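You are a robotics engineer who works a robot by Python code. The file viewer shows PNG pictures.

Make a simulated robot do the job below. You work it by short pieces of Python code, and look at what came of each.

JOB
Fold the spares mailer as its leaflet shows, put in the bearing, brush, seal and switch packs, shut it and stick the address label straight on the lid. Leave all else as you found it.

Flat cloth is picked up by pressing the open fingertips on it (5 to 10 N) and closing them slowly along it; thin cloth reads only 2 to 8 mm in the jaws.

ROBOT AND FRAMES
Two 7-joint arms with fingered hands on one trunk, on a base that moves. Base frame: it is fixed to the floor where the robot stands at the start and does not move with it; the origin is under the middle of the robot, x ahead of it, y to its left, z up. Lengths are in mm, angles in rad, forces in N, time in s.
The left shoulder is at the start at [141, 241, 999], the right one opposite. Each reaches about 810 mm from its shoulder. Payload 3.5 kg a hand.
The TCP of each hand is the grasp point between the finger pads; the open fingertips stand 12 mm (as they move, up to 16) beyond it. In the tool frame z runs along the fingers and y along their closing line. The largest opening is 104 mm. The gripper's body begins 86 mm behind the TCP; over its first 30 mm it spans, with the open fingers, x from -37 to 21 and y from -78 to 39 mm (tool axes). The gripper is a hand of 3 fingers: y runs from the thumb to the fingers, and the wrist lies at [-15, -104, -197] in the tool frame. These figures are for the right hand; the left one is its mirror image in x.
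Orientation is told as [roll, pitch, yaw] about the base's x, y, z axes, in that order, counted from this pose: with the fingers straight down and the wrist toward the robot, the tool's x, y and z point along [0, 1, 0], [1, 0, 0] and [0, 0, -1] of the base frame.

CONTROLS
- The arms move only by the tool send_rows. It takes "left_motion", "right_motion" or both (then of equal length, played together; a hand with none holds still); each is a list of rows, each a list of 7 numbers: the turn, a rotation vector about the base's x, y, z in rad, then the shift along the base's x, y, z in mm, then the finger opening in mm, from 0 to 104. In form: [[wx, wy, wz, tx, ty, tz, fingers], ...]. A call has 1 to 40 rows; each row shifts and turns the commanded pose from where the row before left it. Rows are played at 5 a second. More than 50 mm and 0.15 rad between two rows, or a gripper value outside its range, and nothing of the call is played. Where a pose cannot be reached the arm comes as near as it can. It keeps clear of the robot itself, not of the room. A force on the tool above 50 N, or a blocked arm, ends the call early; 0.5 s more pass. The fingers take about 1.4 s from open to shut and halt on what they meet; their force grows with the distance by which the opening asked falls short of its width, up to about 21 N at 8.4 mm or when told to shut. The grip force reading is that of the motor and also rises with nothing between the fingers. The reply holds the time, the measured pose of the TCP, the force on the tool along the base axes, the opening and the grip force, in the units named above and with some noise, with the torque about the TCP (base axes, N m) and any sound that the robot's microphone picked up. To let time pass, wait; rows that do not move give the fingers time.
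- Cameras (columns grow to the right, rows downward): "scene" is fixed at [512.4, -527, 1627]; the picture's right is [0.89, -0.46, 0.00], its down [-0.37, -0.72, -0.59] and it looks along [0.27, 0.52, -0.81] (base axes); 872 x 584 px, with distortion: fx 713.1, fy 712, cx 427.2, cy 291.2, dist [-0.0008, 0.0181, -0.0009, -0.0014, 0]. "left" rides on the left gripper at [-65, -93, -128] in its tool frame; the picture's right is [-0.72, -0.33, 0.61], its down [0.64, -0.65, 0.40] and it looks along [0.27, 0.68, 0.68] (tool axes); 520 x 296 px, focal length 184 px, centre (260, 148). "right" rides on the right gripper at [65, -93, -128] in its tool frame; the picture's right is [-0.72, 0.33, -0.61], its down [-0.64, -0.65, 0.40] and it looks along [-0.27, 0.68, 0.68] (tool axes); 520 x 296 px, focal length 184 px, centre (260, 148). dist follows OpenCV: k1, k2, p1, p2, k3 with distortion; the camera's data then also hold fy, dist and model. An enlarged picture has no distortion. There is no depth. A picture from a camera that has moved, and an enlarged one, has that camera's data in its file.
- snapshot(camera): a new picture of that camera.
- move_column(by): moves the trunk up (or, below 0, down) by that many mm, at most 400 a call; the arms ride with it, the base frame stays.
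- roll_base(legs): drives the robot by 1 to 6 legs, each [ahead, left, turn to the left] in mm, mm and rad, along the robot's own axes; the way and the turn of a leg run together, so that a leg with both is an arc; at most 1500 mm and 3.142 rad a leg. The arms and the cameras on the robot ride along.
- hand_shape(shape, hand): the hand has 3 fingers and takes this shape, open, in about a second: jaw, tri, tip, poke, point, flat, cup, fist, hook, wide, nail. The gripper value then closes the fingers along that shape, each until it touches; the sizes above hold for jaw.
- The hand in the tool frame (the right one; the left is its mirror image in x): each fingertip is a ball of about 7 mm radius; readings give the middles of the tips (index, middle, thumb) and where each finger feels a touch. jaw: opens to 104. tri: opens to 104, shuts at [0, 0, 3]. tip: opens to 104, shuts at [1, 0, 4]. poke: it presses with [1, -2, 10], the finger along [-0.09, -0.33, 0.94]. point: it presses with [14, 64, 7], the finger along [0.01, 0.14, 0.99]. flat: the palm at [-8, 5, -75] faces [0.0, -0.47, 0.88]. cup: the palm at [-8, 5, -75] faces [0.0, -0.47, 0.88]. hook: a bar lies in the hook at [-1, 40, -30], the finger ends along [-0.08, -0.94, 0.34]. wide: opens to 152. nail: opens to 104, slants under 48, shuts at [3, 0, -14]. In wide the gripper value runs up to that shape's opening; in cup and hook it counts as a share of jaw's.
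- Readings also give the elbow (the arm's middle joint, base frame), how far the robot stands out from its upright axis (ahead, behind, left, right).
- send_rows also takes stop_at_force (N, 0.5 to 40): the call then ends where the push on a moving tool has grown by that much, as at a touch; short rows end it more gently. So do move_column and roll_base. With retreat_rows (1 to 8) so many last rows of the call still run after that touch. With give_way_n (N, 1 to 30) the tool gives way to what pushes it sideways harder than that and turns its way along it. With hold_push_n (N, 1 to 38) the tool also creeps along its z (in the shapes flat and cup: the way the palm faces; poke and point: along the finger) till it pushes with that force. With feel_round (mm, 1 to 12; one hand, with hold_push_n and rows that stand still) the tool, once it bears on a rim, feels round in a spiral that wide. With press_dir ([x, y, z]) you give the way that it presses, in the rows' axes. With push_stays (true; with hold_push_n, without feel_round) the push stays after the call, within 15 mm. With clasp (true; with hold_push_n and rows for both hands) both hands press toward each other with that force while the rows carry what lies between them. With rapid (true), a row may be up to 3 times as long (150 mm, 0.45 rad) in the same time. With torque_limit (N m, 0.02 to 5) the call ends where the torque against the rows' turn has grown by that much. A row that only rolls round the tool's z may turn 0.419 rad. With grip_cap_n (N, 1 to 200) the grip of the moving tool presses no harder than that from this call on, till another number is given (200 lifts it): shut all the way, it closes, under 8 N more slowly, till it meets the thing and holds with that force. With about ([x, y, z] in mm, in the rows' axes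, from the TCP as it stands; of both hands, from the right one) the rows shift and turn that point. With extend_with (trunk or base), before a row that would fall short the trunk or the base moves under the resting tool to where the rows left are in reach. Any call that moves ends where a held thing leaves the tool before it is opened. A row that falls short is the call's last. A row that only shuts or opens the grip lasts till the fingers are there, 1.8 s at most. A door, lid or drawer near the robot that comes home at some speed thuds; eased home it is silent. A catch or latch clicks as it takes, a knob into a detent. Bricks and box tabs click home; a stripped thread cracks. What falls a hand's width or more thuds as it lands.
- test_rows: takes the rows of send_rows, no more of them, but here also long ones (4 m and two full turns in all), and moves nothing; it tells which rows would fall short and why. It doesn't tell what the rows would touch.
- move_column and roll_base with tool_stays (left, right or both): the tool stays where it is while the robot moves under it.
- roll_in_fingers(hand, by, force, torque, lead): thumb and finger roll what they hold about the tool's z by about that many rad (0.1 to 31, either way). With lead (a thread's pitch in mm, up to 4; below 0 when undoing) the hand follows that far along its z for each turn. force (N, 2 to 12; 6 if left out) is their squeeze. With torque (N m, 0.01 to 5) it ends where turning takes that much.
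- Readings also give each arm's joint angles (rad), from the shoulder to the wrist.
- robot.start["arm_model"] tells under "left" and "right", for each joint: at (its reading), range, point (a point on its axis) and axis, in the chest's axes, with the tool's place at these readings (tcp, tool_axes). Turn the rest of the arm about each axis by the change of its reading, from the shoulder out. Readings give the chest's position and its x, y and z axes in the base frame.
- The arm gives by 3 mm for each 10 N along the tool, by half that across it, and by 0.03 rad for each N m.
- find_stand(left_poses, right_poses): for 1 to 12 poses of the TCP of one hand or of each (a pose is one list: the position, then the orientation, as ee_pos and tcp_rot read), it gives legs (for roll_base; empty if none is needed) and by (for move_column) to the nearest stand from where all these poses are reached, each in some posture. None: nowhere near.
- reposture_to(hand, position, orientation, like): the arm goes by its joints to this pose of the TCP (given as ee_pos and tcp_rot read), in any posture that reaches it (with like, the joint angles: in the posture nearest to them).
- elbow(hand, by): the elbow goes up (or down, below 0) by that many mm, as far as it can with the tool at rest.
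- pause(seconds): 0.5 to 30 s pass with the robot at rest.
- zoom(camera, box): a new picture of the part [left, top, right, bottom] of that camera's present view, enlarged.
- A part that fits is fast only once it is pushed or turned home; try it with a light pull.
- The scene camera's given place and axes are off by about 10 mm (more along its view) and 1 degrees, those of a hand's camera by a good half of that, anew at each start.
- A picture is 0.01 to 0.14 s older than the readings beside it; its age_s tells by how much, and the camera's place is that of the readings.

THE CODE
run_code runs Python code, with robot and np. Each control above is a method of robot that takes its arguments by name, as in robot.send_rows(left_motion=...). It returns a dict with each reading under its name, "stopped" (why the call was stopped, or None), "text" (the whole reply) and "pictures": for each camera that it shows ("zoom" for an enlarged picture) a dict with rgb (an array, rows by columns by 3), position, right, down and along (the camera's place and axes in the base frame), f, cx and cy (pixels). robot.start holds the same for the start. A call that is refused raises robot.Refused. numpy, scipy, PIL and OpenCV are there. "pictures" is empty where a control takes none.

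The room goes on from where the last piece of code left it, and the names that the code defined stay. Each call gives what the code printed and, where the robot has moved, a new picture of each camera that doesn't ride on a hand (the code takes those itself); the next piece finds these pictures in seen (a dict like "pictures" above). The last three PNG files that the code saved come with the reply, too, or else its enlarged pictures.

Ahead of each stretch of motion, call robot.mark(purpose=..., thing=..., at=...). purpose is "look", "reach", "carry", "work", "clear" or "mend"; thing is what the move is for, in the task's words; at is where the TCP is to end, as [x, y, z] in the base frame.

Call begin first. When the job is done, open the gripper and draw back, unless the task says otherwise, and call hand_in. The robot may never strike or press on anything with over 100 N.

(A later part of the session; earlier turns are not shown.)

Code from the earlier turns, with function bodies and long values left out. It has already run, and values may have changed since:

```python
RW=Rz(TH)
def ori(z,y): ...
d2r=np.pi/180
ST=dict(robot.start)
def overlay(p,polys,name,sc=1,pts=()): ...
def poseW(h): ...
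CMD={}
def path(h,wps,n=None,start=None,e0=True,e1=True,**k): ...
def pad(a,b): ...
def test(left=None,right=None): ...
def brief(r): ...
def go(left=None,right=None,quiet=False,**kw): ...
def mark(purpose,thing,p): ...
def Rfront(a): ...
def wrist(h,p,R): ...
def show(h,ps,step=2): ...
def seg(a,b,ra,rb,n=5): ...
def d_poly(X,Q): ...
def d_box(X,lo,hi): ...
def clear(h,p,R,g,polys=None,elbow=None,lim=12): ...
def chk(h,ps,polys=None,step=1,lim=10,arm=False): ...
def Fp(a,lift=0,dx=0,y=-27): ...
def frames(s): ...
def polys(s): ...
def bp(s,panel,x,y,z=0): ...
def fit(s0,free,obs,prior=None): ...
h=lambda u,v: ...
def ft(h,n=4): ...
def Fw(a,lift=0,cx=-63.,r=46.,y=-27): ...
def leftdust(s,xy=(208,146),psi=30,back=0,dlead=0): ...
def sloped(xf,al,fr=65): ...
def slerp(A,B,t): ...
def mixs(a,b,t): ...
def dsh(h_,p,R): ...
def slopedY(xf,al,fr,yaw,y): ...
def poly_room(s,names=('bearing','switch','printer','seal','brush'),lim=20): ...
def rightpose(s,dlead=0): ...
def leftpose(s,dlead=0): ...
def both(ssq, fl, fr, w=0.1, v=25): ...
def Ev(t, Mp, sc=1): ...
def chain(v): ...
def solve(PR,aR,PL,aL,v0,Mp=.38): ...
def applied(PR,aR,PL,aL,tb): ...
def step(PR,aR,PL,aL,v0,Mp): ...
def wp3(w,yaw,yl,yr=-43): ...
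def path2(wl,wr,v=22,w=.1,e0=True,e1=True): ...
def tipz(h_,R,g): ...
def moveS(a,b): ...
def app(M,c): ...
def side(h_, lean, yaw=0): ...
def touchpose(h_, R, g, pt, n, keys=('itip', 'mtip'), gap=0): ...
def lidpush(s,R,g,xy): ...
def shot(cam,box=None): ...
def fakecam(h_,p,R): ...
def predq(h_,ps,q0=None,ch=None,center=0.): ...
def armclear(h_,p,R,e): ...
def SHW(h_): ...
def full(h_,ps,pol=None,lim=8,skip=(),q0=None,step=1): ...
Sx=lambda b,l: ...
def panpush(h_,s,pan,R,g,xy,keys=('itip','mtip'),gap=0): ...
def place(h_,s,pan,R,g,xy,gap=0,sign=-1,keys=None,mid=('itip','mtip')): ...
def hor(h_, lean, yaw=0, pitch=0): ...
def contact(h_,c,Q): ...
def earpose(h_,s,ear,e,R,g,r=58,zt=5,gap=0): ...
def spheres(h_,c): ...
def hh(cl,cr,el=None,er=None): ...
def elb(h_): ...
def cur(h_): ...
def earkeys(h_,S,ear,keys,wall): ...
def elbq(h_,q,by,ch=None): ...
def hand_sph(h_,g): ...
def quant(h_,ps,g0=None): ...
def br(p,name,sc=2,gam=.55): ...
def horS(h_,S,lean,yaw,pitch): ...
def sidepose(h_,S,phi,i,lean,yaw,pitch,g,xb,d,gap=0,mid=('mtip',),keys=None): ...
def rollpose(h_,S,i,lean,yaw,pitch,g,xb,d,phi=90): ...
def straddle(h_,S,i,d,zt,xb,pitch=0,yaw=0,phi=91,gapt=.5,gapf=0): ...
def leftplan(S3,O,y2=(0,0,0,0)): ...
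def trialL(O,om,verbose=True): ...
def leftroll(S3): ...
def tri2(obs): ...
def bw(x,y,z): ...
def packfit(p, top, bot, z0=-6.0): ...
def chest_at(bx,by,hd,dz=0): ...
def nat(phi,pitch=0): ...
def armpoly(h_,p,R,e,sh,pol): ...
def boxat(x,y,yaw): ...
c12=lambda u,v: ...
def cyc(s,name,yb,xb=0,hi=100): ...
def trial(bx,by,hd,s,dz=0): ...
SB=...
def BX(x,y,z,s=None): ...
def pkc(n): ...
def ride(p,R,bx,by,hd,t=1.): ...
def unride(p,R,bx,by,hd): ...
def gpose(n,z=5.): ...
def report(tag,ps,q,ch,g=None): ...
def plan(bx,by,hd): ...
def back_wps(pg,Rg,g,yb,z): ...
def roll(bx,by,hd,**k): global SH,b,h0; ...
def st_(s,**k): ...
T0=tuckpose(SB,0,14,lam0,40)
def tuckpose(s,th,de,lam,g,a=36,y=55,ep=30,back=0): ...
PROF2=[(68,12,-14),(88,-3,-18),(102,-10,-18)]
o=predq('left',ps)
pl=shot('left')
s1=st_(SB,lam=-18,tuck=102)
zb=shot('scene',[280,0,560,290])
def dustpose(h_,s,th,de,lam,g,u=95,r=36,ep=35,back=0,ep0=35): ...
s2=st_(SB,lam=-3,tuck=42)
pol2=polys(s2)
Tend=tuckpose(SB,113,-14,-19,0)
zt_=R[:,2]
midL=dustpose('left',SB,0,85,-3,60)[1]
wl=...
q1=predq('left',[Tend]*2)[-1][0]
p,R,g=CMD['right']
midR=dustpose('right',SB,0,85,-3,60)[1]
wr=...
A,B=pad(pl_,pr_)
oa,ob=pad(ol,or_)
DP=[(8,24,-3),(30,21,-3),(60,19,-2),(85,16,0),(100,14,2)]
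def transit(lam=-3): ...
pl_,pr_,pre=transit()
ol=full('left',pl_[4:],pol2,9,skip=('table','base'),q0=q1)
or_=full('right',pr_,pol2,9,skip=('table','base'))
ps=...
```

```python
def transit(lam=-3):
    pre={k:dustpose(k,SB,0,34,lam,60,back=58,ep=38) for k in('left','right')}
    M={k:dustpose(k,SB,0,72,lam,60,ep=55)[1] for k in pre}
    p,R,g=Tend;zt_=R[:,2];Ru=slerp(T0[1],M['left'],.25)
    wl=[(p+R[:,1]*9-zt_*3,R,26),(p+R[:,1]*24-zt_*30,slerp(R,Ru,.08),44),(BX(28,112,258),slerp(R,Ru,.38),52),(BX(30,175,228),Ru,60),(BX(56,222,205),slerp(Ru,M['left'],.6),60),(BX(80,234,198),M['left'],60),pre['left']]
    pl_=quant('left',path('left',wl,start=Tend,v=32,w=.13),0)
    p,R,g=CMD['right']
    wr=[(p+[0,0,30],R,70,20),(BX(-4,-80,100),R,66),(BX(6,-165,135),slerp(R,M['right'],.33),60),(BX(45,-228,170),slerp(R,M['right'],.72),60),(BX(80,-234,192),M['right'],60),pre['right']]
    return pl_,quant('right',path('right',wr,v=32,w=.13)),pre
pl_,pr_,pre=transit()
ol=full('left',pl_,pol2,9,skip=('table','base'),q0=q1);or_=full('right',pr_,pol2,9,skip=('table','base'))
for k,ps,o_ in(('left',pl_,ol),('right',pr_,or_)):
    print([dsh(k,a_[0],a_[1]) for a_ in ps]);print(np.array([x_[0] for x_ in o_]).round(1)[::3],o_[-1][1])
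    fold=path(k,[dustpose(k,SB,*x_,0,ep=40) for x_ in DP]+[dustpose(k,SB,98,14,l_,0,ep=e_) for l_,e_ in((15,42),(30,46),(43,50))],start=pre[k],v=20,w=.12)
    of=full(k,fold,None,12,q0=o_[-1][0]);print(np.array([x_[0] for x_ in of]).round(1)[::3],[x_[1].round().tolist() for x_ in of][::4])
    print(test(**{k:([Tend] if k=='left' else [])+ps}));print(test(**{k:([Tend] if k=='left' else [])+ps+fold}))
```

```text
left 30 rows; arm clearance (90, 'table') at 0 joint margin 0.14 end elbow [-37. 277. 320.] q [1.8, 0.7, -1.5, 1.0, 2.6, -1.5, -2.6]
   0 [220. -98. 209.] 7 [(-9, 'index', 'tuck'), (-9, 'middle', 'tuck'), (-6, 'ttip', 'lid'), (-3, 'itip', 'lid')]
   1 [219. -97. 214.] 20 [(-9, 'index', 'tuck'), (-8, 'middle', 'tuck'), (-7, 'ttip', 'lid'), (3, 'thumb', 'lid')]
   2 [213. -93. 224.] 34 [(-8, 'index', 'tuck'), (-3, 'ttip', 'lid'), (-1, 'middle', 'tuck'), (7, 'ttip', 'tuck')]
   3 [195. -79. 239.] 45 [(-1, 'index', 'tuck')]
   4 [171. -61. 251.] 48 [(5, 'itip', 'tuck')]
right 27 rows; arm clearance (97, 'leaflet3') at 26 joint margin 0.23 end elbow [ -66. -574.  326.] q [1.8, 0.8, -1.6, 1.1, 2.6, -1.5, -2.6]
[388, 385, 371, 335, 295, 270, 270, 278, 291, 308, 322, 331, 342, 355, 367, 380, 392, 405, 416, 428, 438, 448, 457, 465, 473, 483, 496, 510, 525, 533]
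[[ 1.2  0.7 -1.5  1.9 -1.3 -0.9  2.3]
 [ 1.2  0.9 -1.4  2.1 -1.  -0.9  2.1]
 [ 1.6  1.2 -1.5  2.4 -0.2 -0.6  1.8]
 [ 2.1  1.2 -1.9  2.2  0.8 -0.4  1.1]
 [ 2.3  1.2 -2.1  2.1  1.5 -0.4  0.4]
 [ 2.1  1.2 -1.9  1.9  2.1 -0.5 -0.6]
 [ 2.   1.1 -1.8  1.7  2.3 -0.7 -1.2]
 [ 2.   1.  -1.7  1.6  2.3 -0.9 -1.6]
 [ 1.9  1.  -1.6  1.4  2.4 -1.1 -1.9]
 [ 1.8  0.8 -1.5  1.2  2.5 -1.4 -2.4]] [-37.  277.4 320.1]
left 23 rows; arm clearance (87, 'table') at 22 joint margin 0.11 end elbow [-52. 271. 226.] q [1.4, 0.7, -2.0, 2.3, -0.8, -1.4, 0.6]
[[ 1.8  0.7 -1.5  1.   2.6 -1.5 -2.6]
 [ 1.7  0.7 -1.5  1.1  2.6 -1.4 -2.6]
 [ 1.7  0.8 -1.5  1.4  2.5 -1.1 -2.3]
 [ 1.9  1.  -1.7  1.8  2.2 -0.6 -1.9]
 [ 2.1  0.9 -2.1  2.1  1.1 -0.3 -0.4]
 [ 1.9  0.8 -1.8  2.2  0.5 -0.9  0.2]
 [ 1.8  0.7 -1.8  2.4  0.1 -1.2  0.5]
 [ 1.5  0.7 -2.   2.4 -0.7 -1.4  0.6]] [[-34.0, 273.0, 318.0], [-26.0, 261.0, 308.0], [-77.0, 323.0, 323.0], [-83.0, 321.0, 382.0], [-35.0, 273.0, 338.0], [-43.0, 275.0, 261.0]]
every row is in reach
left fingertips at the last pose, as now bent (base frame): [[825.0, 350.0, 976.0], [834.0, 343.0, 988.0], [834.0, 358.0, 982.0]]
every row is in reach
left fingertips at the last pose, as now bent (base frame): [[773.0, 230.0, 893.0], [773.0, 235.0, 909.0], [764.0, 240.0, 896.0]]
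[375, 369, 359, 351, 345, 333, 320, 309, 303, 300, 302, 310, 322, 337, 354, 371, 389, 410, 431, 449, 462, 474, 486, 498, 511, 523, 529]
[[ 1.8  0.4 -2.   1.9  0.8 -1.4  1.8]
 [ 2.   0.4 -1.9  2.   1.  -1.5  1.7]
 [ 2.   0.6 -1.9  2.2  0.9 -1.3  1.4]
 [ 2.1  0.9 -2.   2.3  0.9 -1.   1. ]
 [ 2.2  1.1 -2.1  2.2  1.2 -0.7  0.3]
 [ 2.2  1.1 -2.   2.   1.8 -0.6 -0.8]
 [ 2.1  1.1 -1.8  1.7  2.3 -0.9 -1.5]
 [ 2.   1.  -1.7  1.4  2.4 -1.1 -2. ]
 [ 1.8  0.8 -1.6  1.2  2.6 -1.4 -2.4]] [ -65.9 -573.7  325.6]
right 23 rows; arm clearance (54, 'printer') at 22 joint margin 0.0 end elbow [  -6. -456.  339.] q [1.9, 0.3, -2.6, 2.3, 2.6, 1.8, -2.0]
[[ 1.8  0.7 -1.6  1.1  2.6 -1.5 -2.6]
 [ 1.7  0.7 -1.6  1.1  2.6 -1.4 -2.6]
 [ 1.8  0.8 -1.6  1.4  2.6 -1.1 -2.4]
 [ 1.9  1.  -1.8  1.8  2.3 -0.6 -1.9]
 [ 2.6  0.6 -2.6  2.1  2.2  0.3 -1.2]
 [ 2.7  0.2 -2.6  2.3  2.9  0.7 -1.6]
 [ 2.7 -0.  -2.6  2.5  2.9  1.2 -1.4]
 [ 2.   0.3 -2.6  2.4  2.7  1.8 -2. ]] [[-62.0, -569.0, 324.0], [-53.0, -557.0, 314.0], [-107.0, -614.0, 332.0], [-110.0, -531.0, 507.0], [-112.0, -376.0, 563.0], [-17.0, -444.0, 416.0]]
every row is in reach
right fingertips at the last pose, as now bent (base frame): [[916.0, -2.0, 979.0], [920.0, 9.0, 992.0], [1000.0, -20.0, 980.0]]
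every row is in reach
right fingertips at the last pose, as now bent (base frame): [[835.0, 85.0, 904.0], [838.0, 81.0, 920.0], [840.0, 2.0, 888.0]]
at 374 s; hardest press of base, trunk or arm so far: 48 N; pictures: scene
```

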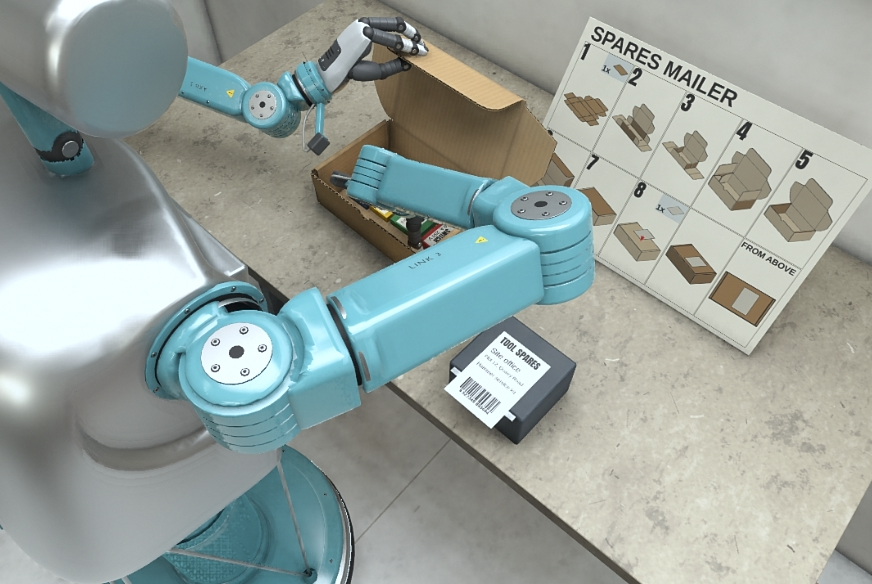

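```python
def transit(lam=-3):
    pre={k:dustpose(k,SB,0,34,lam,60,back=58,ep=47,ep0=42) for k in('left','right')}
    M={k:dustpose(k,SB,0,66,lam,60,ep=60)[1] for k in pre}
    p,R,g=Tend;zt_=R[:,2];Ru=slerp(T0[1],M['left'],.25)
    wl=[(p+R[:,1]*9-zt_*3,R,26),(p+R[:,1]*24-zt_*30,slerp(R,Ru,.08),44),(BX(28,112,258),slerp(R,Ru,.38),52),(BX(30,175,228),Ru,60),(BX(56,220,205),slerp(Ru,M['left'],.6),60),(BX(80,226,204),M['left'],60),pre['left']]
    pl_=quant('left',path('left',wl,start=Tend,v=32,w=.13),0)
    p,R,g=CMD['right']
    wr=[(p+[0,0,30],R,70,20),(BX(-4,-80,100),R,66),(BX(6,-165,135),slerp(R,M['right'],.33),60),(BX(45,-226,172),slerp(R,M['right'],.72),60),(BX(80,-226,198),M['right'],60),pre['right']]
    return pl_,quant('right',path('right',wr,v=32,w=.13)),pre
pl_,pr_,pre=transit()
pl_=path('left',[Tend],n=3)+pl_;pr_=[CMD['right']]*7+pr_
ol=full('left',pl_[8:],pol2,9,skip=('table','base'),q0=q1);or_=full('right',pr_,pol2,9,skip=('table','base'))
DP=[(8,28,-3),(30,26,-3),(60,23,-2),(85,18,0),(100,14,2)]
ok=True
for k,ps,o_ in(('left',pl_,ol),('right',pr_,or_)):
    fold=path(k,[dustpose(k,SB,*x_,0,ep=e_) for x_,e_ in zip(DP,(47,50,53,50,46))],start=pre[k],v=20,w=.12)
    of=full(k,fold,None,12,q0=o_[-1][0]);print(np.array([x_[0] for x_ in of]).round(1)[::2],[x_[1].round().tolist() for x_ in of][::4]);ok&=max(x_[0][5] for x_ in of)<-.25
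t=test(left=pl_,right=pr_);print(t,len(pl_),len(pr_),min(hh(a_,b_,None,None) for a_,b_ in zip(*pad(pl_,pr_))))
if ok and t.startswith('every'):
    r=go(left=pl_[:3])
    pl=shot('left');s1=st_(SB,lam=-19,tuck=104);overlay(pl,{k:polys(s1)[k] for k in('tuck','lid','dustL','dustR')},'a.png',2)
    mark('reach','dust flaps of the mailer',dustpose('left',SB,0,30,-3,60,ep=47)[0])
    r=go(left=pl_[3:],right=pr_[3:])
    zb=shot('scene',[280,0,560,290]); overlay(zb,pol2,'b.png')
    pl=shot('left');pr=shot('right')
    overlay(pl,{k:pol2[k] for k in('tuck','lid','dustL','dustR')},'l.png',2)
```

```text
left 24 rows; arm clearance (156, 'tray') at 0 joint margin 0.14 end elbow [-23. 255. 339.] q [1.8, 0.7, -1.6, 0.9, 2.5, -1.6, -2.5]
right 33 rows; arm clearance (100, 'leaflet3') at 32 joint margin 0.28 end elbow [ -50. -552.  339.] q [1.8, 0.7, -1.6, 1.0, 2.5, -1.6, -2.4]
left 18 rows; arm clearance (210, 'wall') at 0 joint margin 0.3 end elbow [-35. 261. 391.] q [2.1, 0.7, -2.0, 2.2, 0.6, -1.0, 0.5]
[[ 1.8  0.7 -1.6  1.   2.5 -1.6 -2.4]
 [ 1.8  0.7 -1.6  1.   2.5 -1.5 -2.4]
 [ 1.8  0.7 -1.6  1.1  2.5 -1.4 -2.4]
 [ 1.8  0.8 -1.6  1.4  2.5 -1.1 -2.2]
 [ 1.9  0.9 -1.7  1.6  2.3 -0.9 -1.8]
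 [ 2.   0.9 -1.9  1.8  2.1 -0.6 -1.4]
 [ 2.2  0.8 -2.1  2.   1.7 -0.4 -0.8]
 [ 2.2  0.8 -2.1  2.1  1.  -0.5  0.1]
 [ 2.1  0.7 -2.   2.2  0.6 -0.9  0.5]] [[-22.0, 254.0, 336.0], [-24.0, 257.0, 322.0], [-60.0, 305.0, 344.0], [-71.0, 299.0, 411.0], [-41.0, 269.0, 394.0]]
right 18 rows; arm clearance (86, 'leaflet3') at 2 joint margin 0.3 end elbow [ -59. -553.  390.] q [2.1, 0.7, -2.0, 2.2, 0.6, -1.0, 0.6]
[[ 1.8  0.7 -1.6  1.   2.5 -1.6 -2.4]
 [ 1.8  0.7 -1.6  1.1  2.5 -1.5 -2.4]
 [ 1.8  0.7 -1.6  1.1  2.5 -1.4 -2.4]
 [ 1.8  0.8 -1.6  1.4  2.5 -1.1 -2.2]
 [ 1.9  0.9 -1.7  1.6  2.3 -0.9 -1.8]
 [ 2.   0.9 -1.9  1.8  2.1 -0.6 -1.4]
 [ 2.3  0.8 -2.1  2.   1.7 -0.4 -0.8]
 [ 2.2  0.8 -2.1  2.1  1.  -0.6  0.1]
 [ 2.1  0.7 -2.   2.2  0.6 -0.9  0.5]] [[-49.0, -552.0, 336.0], [-50.0, -553.0, 322.0], [-89.0, -598.0, 344.0], [-99.0, -590.0, 412.0], [-66.0, -561.0, 393.0]]
every row is in reach
left fingertips at the last pose, as now bent (base frame): [[826.0, 346.0, 982.0], [837.0, 339.0, 992.0], [836.0, 354.0, 987.0]]
right fingertips at the last pose, as now bent (base frame): [[915.0, 2.0, 985.0], [919.0, 14.0, 996.0], [998.0, -16.0, 986.0]] 32 33 (25, 'cam', 'cam')
t=375.5 stopped=None
 left: p=[217.7 -98.5 215.9] err=[-2.2 -0.4  8.1] aerr=1.3 F=[-0.1 -2.7  9.1] T=[0.02, -0.169, 0.01] w=0.0 g=21.3 elb=[-73. 268. 189.] q=[1.19, 0.7, -1.48, 1.88, -1.31, -0.94, 2.31]
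 right: p=[ 120.9 -221.4    7.6] err=[0.4 3.1 8.9] aerr=0.9 F=[-0.5 -1.7 16.8] T=[0.076, 0.002, 0.04] w=69.6 g=0.1 elb=[ -10. -472.  309.] q=[1.78, 0.36, -1.99, 1.94, 0.74, -1.36, 1.78]
  left_touch: [[-6.3, -0.4, 4.6], [13.5, -0.1, 4.7], [1.2, -4.1, 2.4]]
  right_touch: [[10.0, 45.9, 10.8], -, [4.0, -47.7, 10.8]]
  left joints allow a turn about the tool's z of: [5.061, -3.316]
  hardest press of base, trunk or arm so far: 48 N
  stops so far: 1
t=384.3 stopped=None
 left: p=[219.   36.1 203.4] err=[0.3 1.8 0.6] aerr=0.1 F=[0.9 0.1 0.4] T=[-0.004, -0.009, -0.02] w=59.7 g=0.0 elb=[-23. 256. 338.] q=[1.83, 0.67, -1.53, 0.96, 2.52, -1.61, -2.44]
 right: p=[ 203.5 -341.3  202.3] err=[-1.9  2.2 -0.5] aerr=0.0 F=[-0.7 -0.2  0. ] T=[-0.022, -0.002, 0.01] w=64.7 g=0.0 elb=[ -51. -556.  336.] q=[1.83, 0.68, -1.53, 1.0, 2.52, -1.57, -2.42]
  left joints allow a turn about the tool's z of: [0.873, -2.269]
  right joints allow a turn about the tool's z of: [2.269, -1.047]
  hardest press of base, trunk or arm so far: 48 N
  stops so far: 1
at 384 s; hardest press of base, trunk or arm so far: 48 N; pictures: scene, a.png, b.png, l.png
```

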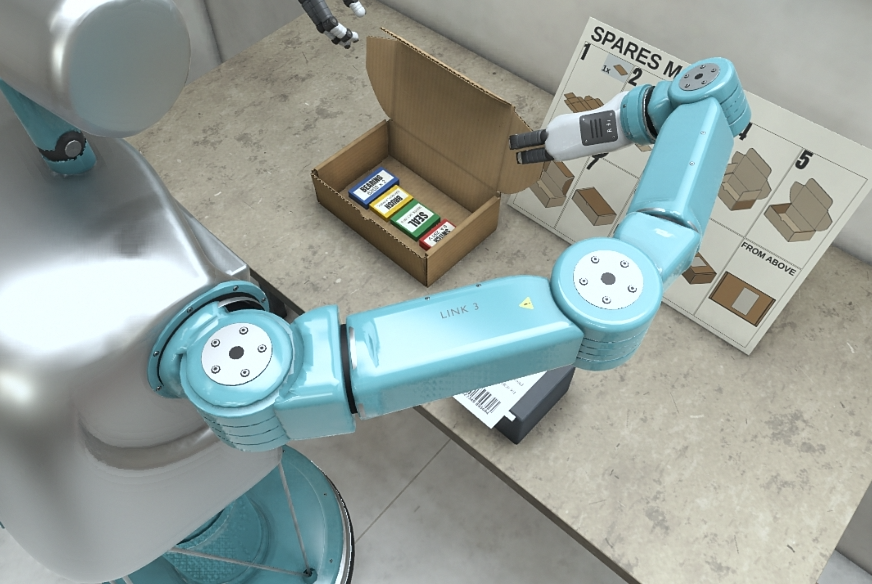

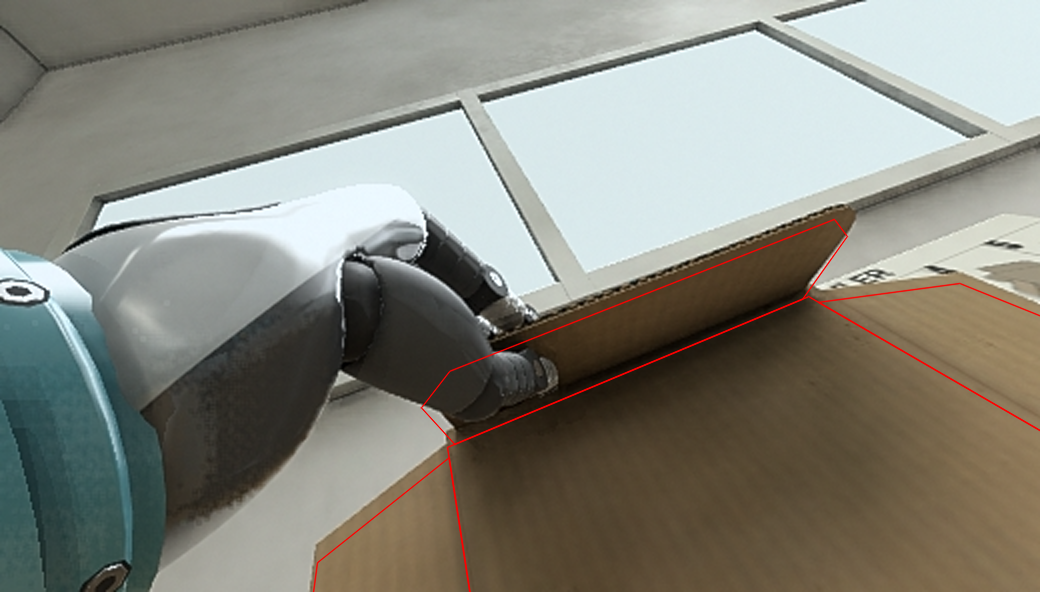

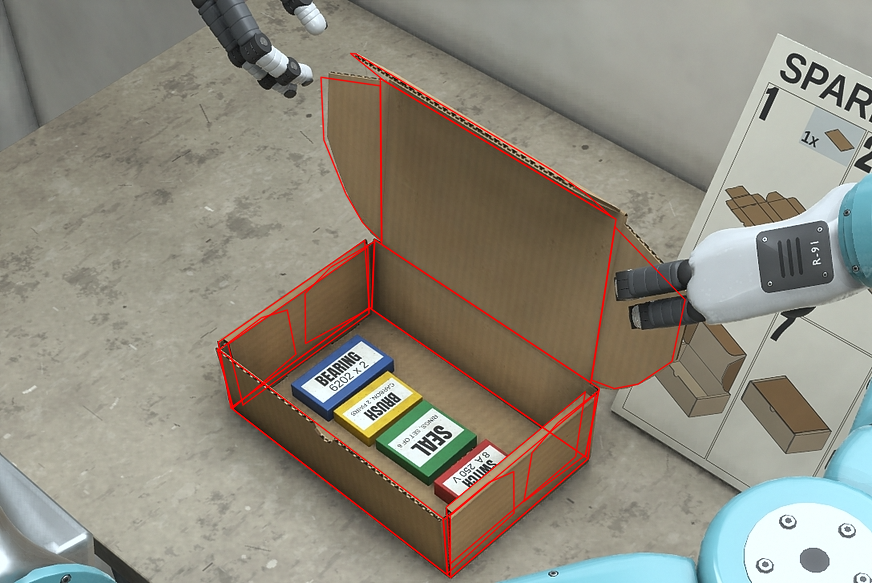

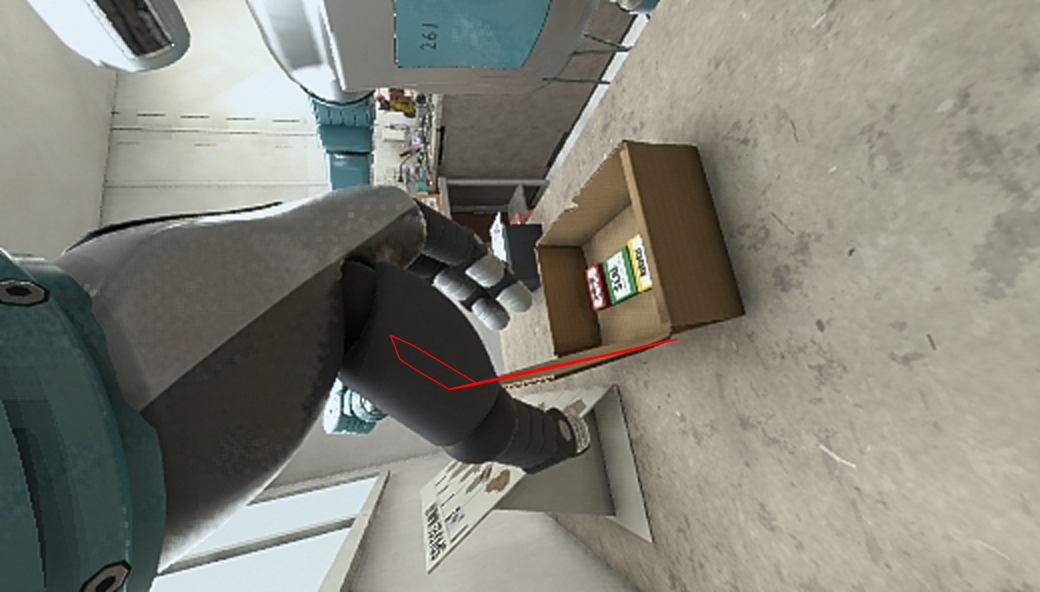

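```python
SB=fit(st_(SB,lam=-5,tuck=43),['lid'],[(zb,(329,71),'dustL',(268,172)),(zb,(626,216),'lid',(297,-109)),(zb,(328,134),'dustL',(213,172))])
lam=SB['lid']+SB['back']-90;print(lam)
pol=polys(SB)
overlay(pr,{k:pol[k] for k in('tuck','lid','dustL','dustR','sideR','front')},'r.png',2)
zl=shot('left',[225,50,385,210]);overlay(zl,{k:pol[k] for k in('tuck','lid','dustL','sideL','front','back')},'l.png',1)
zb=shot('scene',[340,10,560,230]); overlay(zb,pol,'b.png')
```

```text
{'lid': -0.8} res [1.1, 2.6, 2.4]
-7.16829082827185
at 384 s; hardest press of base, trunk or arm so far: 48 N; pictures: r.png, l.png, b.png
```

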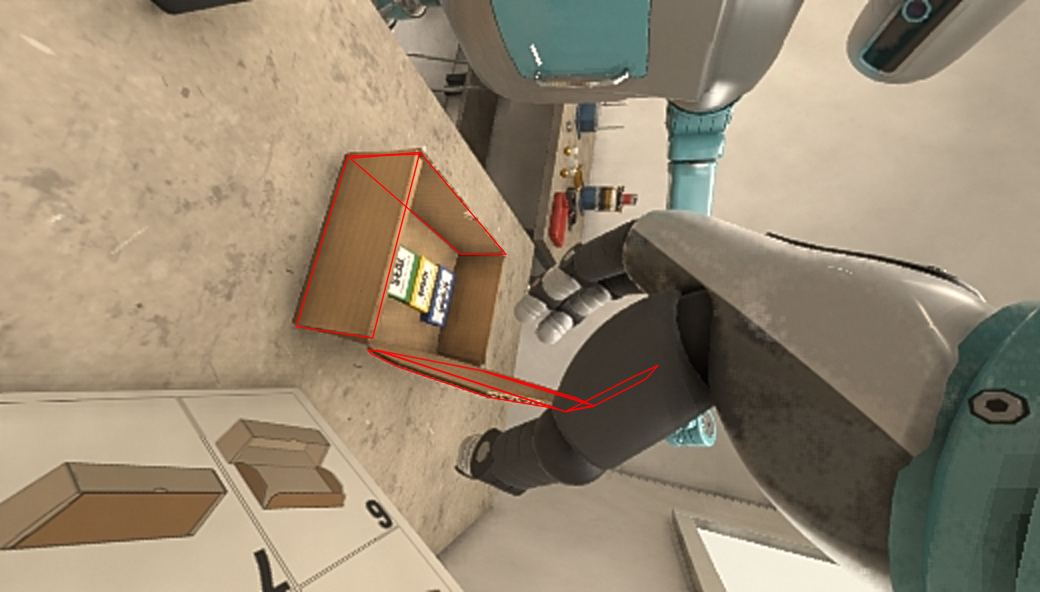

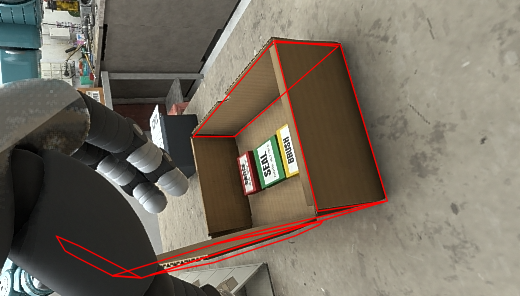

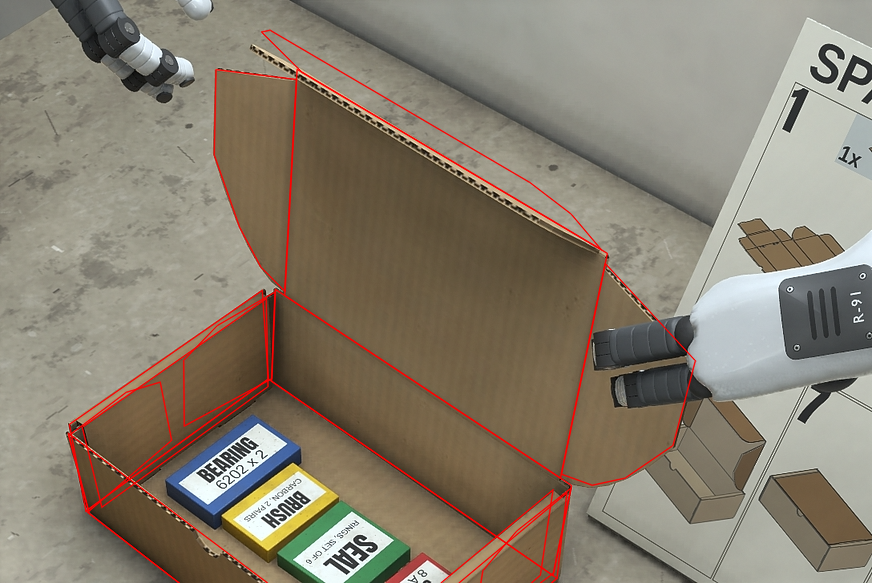

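```python
SB['tuck']=52;pol=polys(SB)
P={}
for k in('left','right'):
    g0=CMD[k][2]
    ps=path(k,[dustpose(k,SB,0,33,lam,54,back=34,ep=47,ep0=42),dustpose(k,SB,3,29,lam,44,ep=47)],v=20);ps=quant(k,ps);P[k]=ps
    full(k,ps,pol,8,skip=('table',))
t=test(left=P['left'],right=P['right']);assert t.startswith('every'),t
r=go(left=P['left'],right=P['right'],quiet=True)
print(RW.T@ST['left_wrist_force'],RW.T@ST['right_wrist_force'])
r=go(left=[(*CMD['left'][:2],0)],right=[(*CMD['right'][:2],0)],grip_cap_n=200)
print(ST['left_fingertips'],ST['right_fingertips'])
s1=st_(SB,dL=6,dR=6);pol=polys(s1)
pl=shot('left');pr=shot('right')
overlay(pl,{k:pol[k] for k in('tuck','lid','dustL','sideL')},'l.png',2);overlay(pr,{k:pol[k] for k in('tuck','lid','dustR','sideR')},'r.png',2)
zb=shot('scene',[340,10,560,230]); overlay(zb,pol,'b.png')
```

```text
left 5 rows; arm clearance (188, 'wall') at 2 joint margin 0.33 end elbow [ -3. 219. 317.] q [1.8, 0.5, -1.5, 0.8, 2.5, -1.6, -2.5]
   4 [220.  -9. 164.] 46 [(3, 'thumb', 'dustL')]
right 5 rows; arm clearance (58, 'leaflet3') at 4 joint margin 0.32 end elbow [ -28. -518.  317.] q [1.8, 0.5, -1.5, 0.9, 2.5, -1.6, -2.4]
   4 [ 210. -301.  164.] 46 [(3, 'thumb', 'dustR')]
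[ 0.  -0.2 -0.4] [-0.7  0.7 -0.1]
t=387.8 stopped=None
 left: p=[220.2  -8.6 161.3] err=[-0.2  0.3 -2.6] aerr=0.4 F=[-0.4 -0.3  0.2] T=[-0.034, 0.024, -0.06] w=7.1 g=21.0 elb=[ -5. 217. 309.] q=[1.71, 0.52, -1.43, 0.84, 2.44, -1.63, -2.42]
 right: p=[ 210.  -298.   163.5] err=[-0.1  2.5 -0.4] aerr=0.2 F=[ 0.3  1.1 -0.4] T=[0.078, -0.02, 0.08] w=6.6 g=20.8 elb=[ -27. -514.  315.] q=[1.74, 0.53, -1.52, 0.87, 2.52, -1.58, -2.44]
  left_mean force: [-0.19, -0.1, -0.03]
  left_touch: [[-4.4, -0.7, 4.0], [13.2, 7.0, 9.3], [-2.9, -4.8, 0.3]]
  right_mean force: [-0.25, 0.09, 0.0]
  right_touch: [[4.4, -0.6, 4.2], [-13.5, 7.3, 9.1], [1.8, -4.1, 1.0]]
  left joints allow a turn about the tool's z of: [0.873, -2.269]
  right joints allow a turn about the tool's z of: [2.269, -0.873]
  hardest press of base, trunk or arm so far: 48 N
  stops so far: 1
[[-5.2, 2.9, 3.2], [11.3, 10.1, 4.0], [0.0, -9.9, 1.9]] [[6.3, 3.9, 3.5], [-11.4, 10.9, 4.4], [0.4, -8.6, 2.4]]
at 388 s; hardest press of base, trunk or arm so far: 48 N; pictures: scene, l.png, r.png, b.png
```

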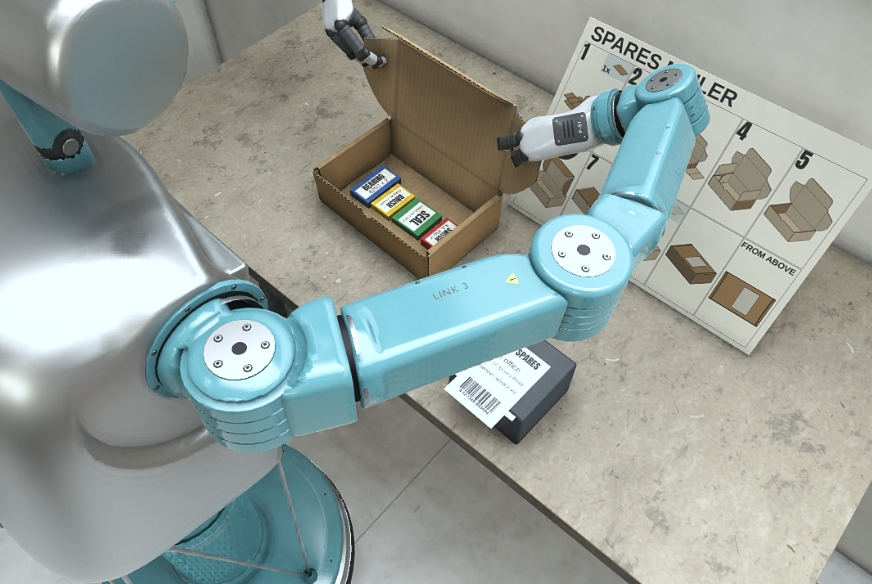

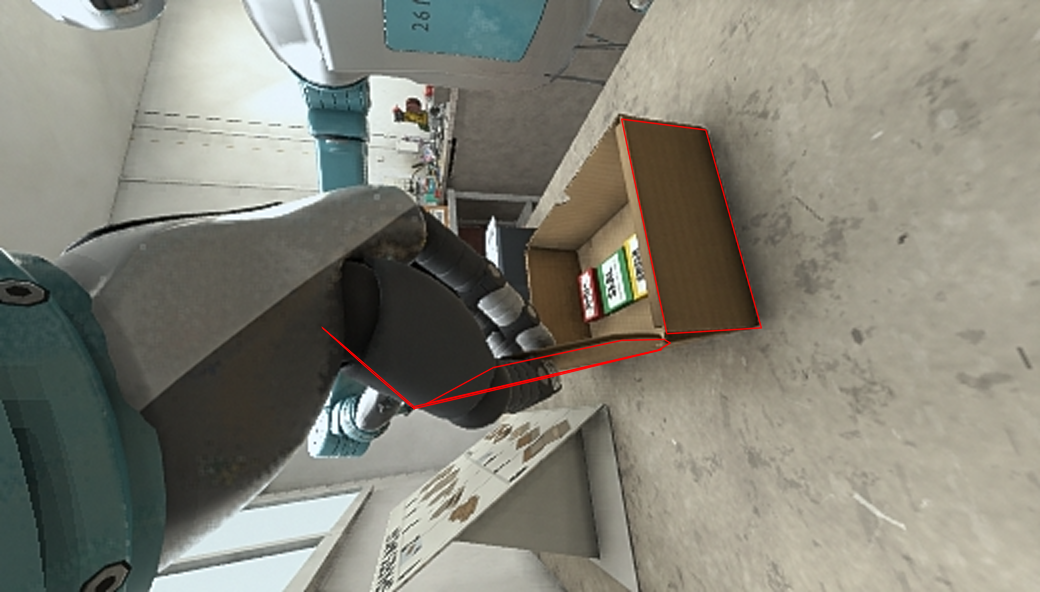

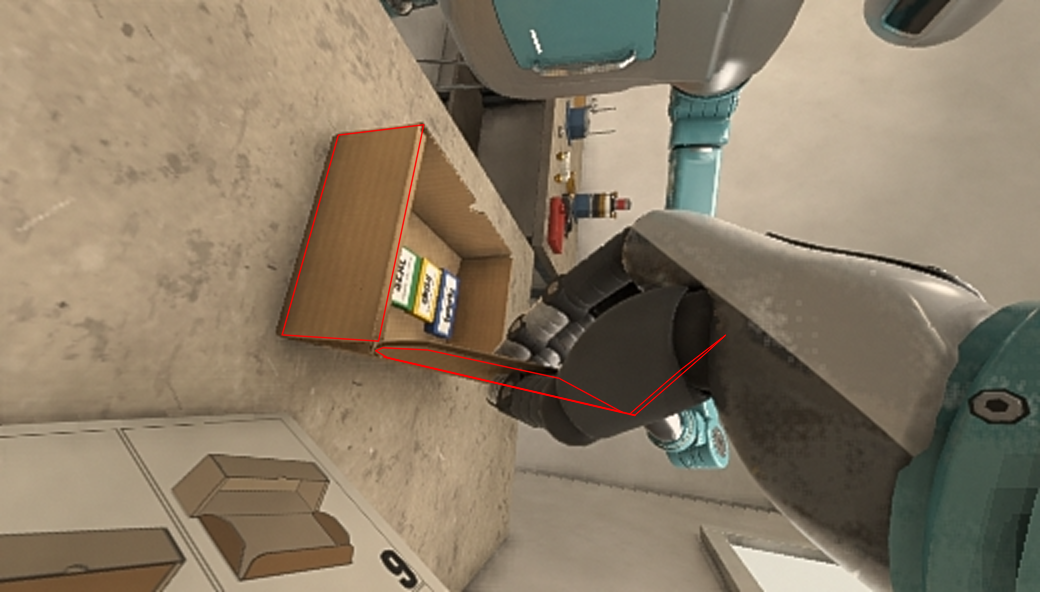

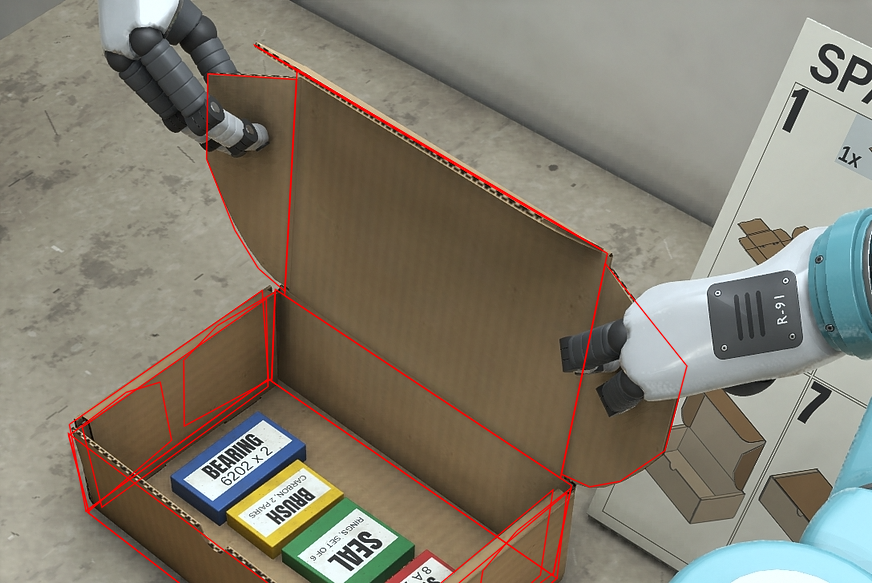

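```python
SB['x']+=2.5
DP=[(12,35,-6.5,47),(28,34,-6,50),(50,28,-5,54)];DP2=[(70,22,-4,54),(88,17,-2,50),(100,14,0,45)]
P={}
for k in('left','right'):
    P[k]=path(k,[dustpose(k,SB,a_,b_,c_,0,ep=e_) for a_,b_,c_,e_ in DP],v=14,w=.1,n=11)
    rest=path(k,[dustpose(k,SB,a_,b_,c_,0,ep=e_) for a_,b_,c_,e_ in DP2],v=14,w=.1,start=P[k][-1])
    of=full(k,P[k]+rest,None,12);print([round(float(x_[0][5]),1) for x_ in of],[x_[1].round().tolist() for x_ in of][::4])
t=test(left=P['left'],right=P['right']);assert t.startswith('every'),t
mark('work','dust flaps of the mailer',dustpose('left',SB,100,14,0,0,ep=45)[0])
r=go(left=P['left'],right=P['right'],stop_at_force=20)
print(ST['left_fingertips'],ST['right_fingertips'])
def look(s1,box=[300,10,560,290]):
    global pl,pr,zb,pol
    pol=polys(s1);pl=shot('left');pr=shot('right');ks=('tuck','lid','front')
    overlay(pl,{k:pol[k] for k in ks+('dustL','sideL')},'l.png',2);overlay(pr,{k:pol[k] for k in ks+('dustR','sideR')},'r.png',2)
    zb=shot('scene',box); overlay(zb,{k:v for k,v in pol.items() if not k.startswith(('ear','inner'))},'b.png')
look(st_(SB,dL=50,dR=50,lam=-5))
```

```text
left 20 rows; arm clearance (198, 'wall') at 0 joint margin 0.34 end elbow [-33. 266. 364.] q [2.0, 0.7, -1.8, 2.2, 0.6, -1.0, 0.4]
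[-1.6, -1.5, -1.3, -1.2, -1.2, -1.1, -1.0, -0.9, -0.8, -0.8, -0.8, -0.7, -0.7, -0.6, -0.6, -0.7, -0.8, -0.9, -1.0, -1.0] [[-9.0, 226.0, 308.0], [-42.0, 282.0, 314.0], [-59.0, 303.0, 337.0], [-63.0, 303.0, 365.0], [-52.0, 289.0, 376.0]]
right 20 rows; arm clearance (65, 'leaflet3') at 0 joint margin 0.34 end elbow [ -58. -550.  395.] q [2.1, 0.7, -2.0, 2.2, 0.6, -1.0, 0.5]
[-1.5, -1.4, -1.3, -1.2, -1.1, -1.0, -0.9, -0.8, -0.8, -0.7, -0.7, -0.6, -0.6, -0.5, -0.5, -0.5, -0.7, -0.8, -0.9, -1.0] [[-34.0, -527.0, 316.0], [-69.0, -578.0, 326.0], [-87.0, -595.0, 354.0], [-91.0, -591.0, 391.0], [-79.0, -572.0, 409.0]]
t=390.9 stopped=None
 left: p=[192.8 -23.1 165.5] err=[-0.9  0.1 -1. ] aerr=0.4 F=[-0.5 -2.8  0.2] T=[-0.111, -0.064, -0.16] w=5.8 g=21.2 elb=[-59. 302. 349.] q=[1.91, 0.87, -1.69, 1.75, 2.0, -0.75, -1.25]
 right: p=[ 183.6 -283.3  166.2] err=[-0.9  0.9 -0.3] aerr=0.6 F=[ 0.1  2.5 -1.8] T=[0.102, 0.067, 0.2] w=3.9 g=20.6 elb=[ -88. -597.  348.] q=[1.91, 0.86, -1.68, 1.76, 1.98, -0.75, -1.22]
  left_touch: [[-5.2, -0.3, 2.6], [12.8, 7.3, 8.8], [-2.4, -4.9, 1.1]]
  right_touch: [[4.1, -0.7, 2.3], [-12.5, 6.2, 9.4], [0.4, -4.2, 0.6]]
  left joints allow a turn about the tool's z of: [2.618, -0.349]
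  right joints allow a turn about the tool's z of: [0.349, -2.618]
  hardest press of base, trunk or arm so far: 48 N
  stops so far: 1
[[-6.4, 2.7, 1.5], [10.2, 9.7, 3.2], [0.7, -8.9, 1.5]] [[4.8, 2.0, 2.0], [-10.5, 9.4, 3.3], [-0.6, -9.0, 2.6]]
at 391 s; hardest press of base, trunk or arm so far: 48 N; pictures: scene, l.png, r.png, b.png
```

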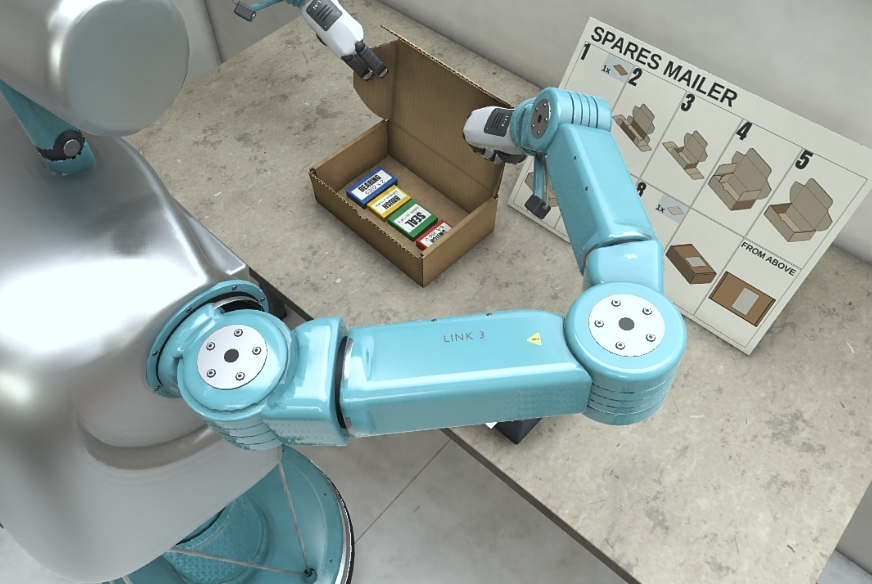

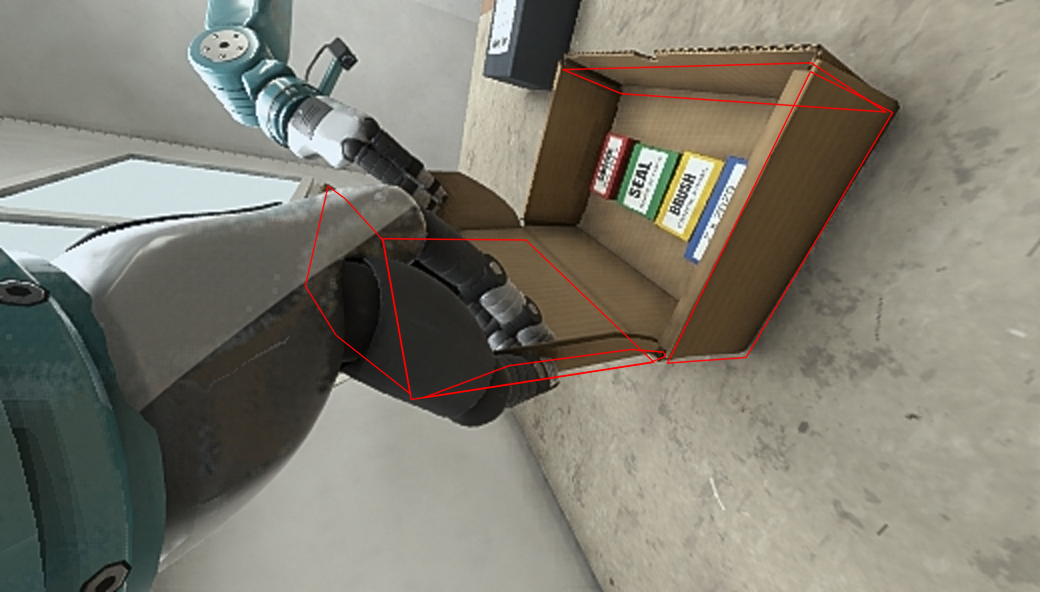

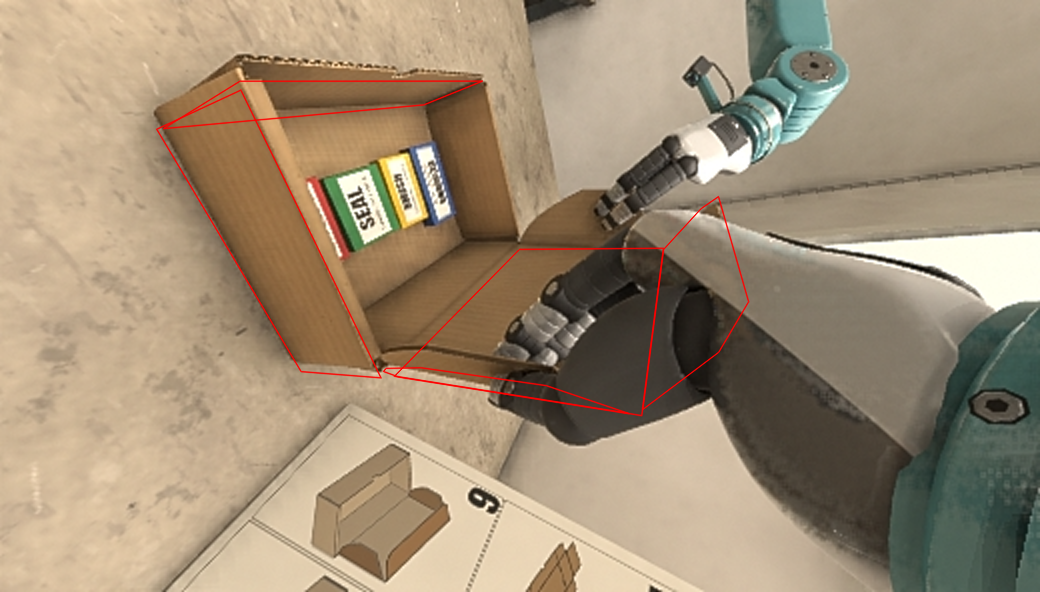

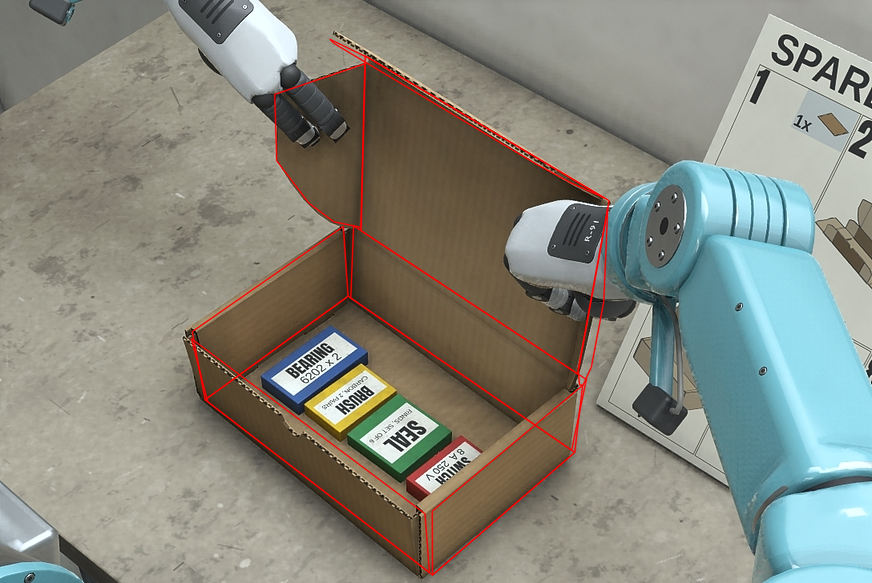

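```python
obs=[(zb,(184,338),'front',(-148,118)),(zb,(418,517),'front',(-148,-118)),(zb,(422,577),'base',(-78,-121,-1)),(zb,(276,95),'dustL',(268,172)),(zb,(277,160),'dustL',(213,172)),(zb,(366,59),'lid',(297,109)),(zb,(610,203),'lid',(297,-109)),
(pl,h(820,47),'front',(-148,118)),(pl,h(562,57),'front',(-148,-118)),(pl,h(898,105),'base',(-78,121,-1)),(pl,h(747,352),'base',(77,121,-1)),(pl,h(463,172),'dustR',(213,-172)),(pl,h(524,224),'lid',(149,-109)),
(pr,h(240,57),'front',(-148,-118)),(pr,h(483,76),'front',(-148,118)),(pr,h(155,108),'base',(-78,-121,-1)),(pr,h(300,365),'base',(77,-121,-1)),(pr,h(584,190),'dustL',(213,172)),(pr,h(519,241),'lid',(149,109))]
S4=fit(st_(SB,dL=55,dR=55,lam=-8),['x','y','yaw','lid','back','front','dL','dR'],obs);print('lam',S4['lid']+S4['back']-90)
def pinch(k,s):
    p,R=poseW(k);n='L' if k=='left' else 'R';return (np.linalg.inv(frames(s)['dust'+n])@[*(p+R[:,2]*3.5-R[:,1]*2),1])[:3]
print(pinch('left',S4),pinch('right',S4))
pol=polys(S4);ks=('tuck','lid','front','dustL','dustR','back')
overlay(pl,{k:pol[k] for k in ks},'l.png',2);overlay(pr,{k:pol[k] for k in ks},'r.png',2);overlay(zb,{k:pol[k] for k in ks},'b.png')
```

```text
{'x': 121.1, 'y': -150.8, 'yaw': -3.1, 'lid': -7.3, 'back': 88.3, 'front': 85.9, 'dL': 52.5, 'dR': 56.1} res [0.5, 2.5, 3.0, 1.9, 2.4, 2.7, 1.2, 2.3, 3.2, 2.2, 1.3, 2.0, 4.8, 3.5, 1.0, 3.9, 4.7, 2.4, 1.6]
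lam -9.044766760890099
[240.5 145.1  -2.4] [ 241.9 -139.5   -5.3]
at 391 s; hardest press of base, trunk or arm so far: 48 N; pictures: l.png, r.png, b.png
```

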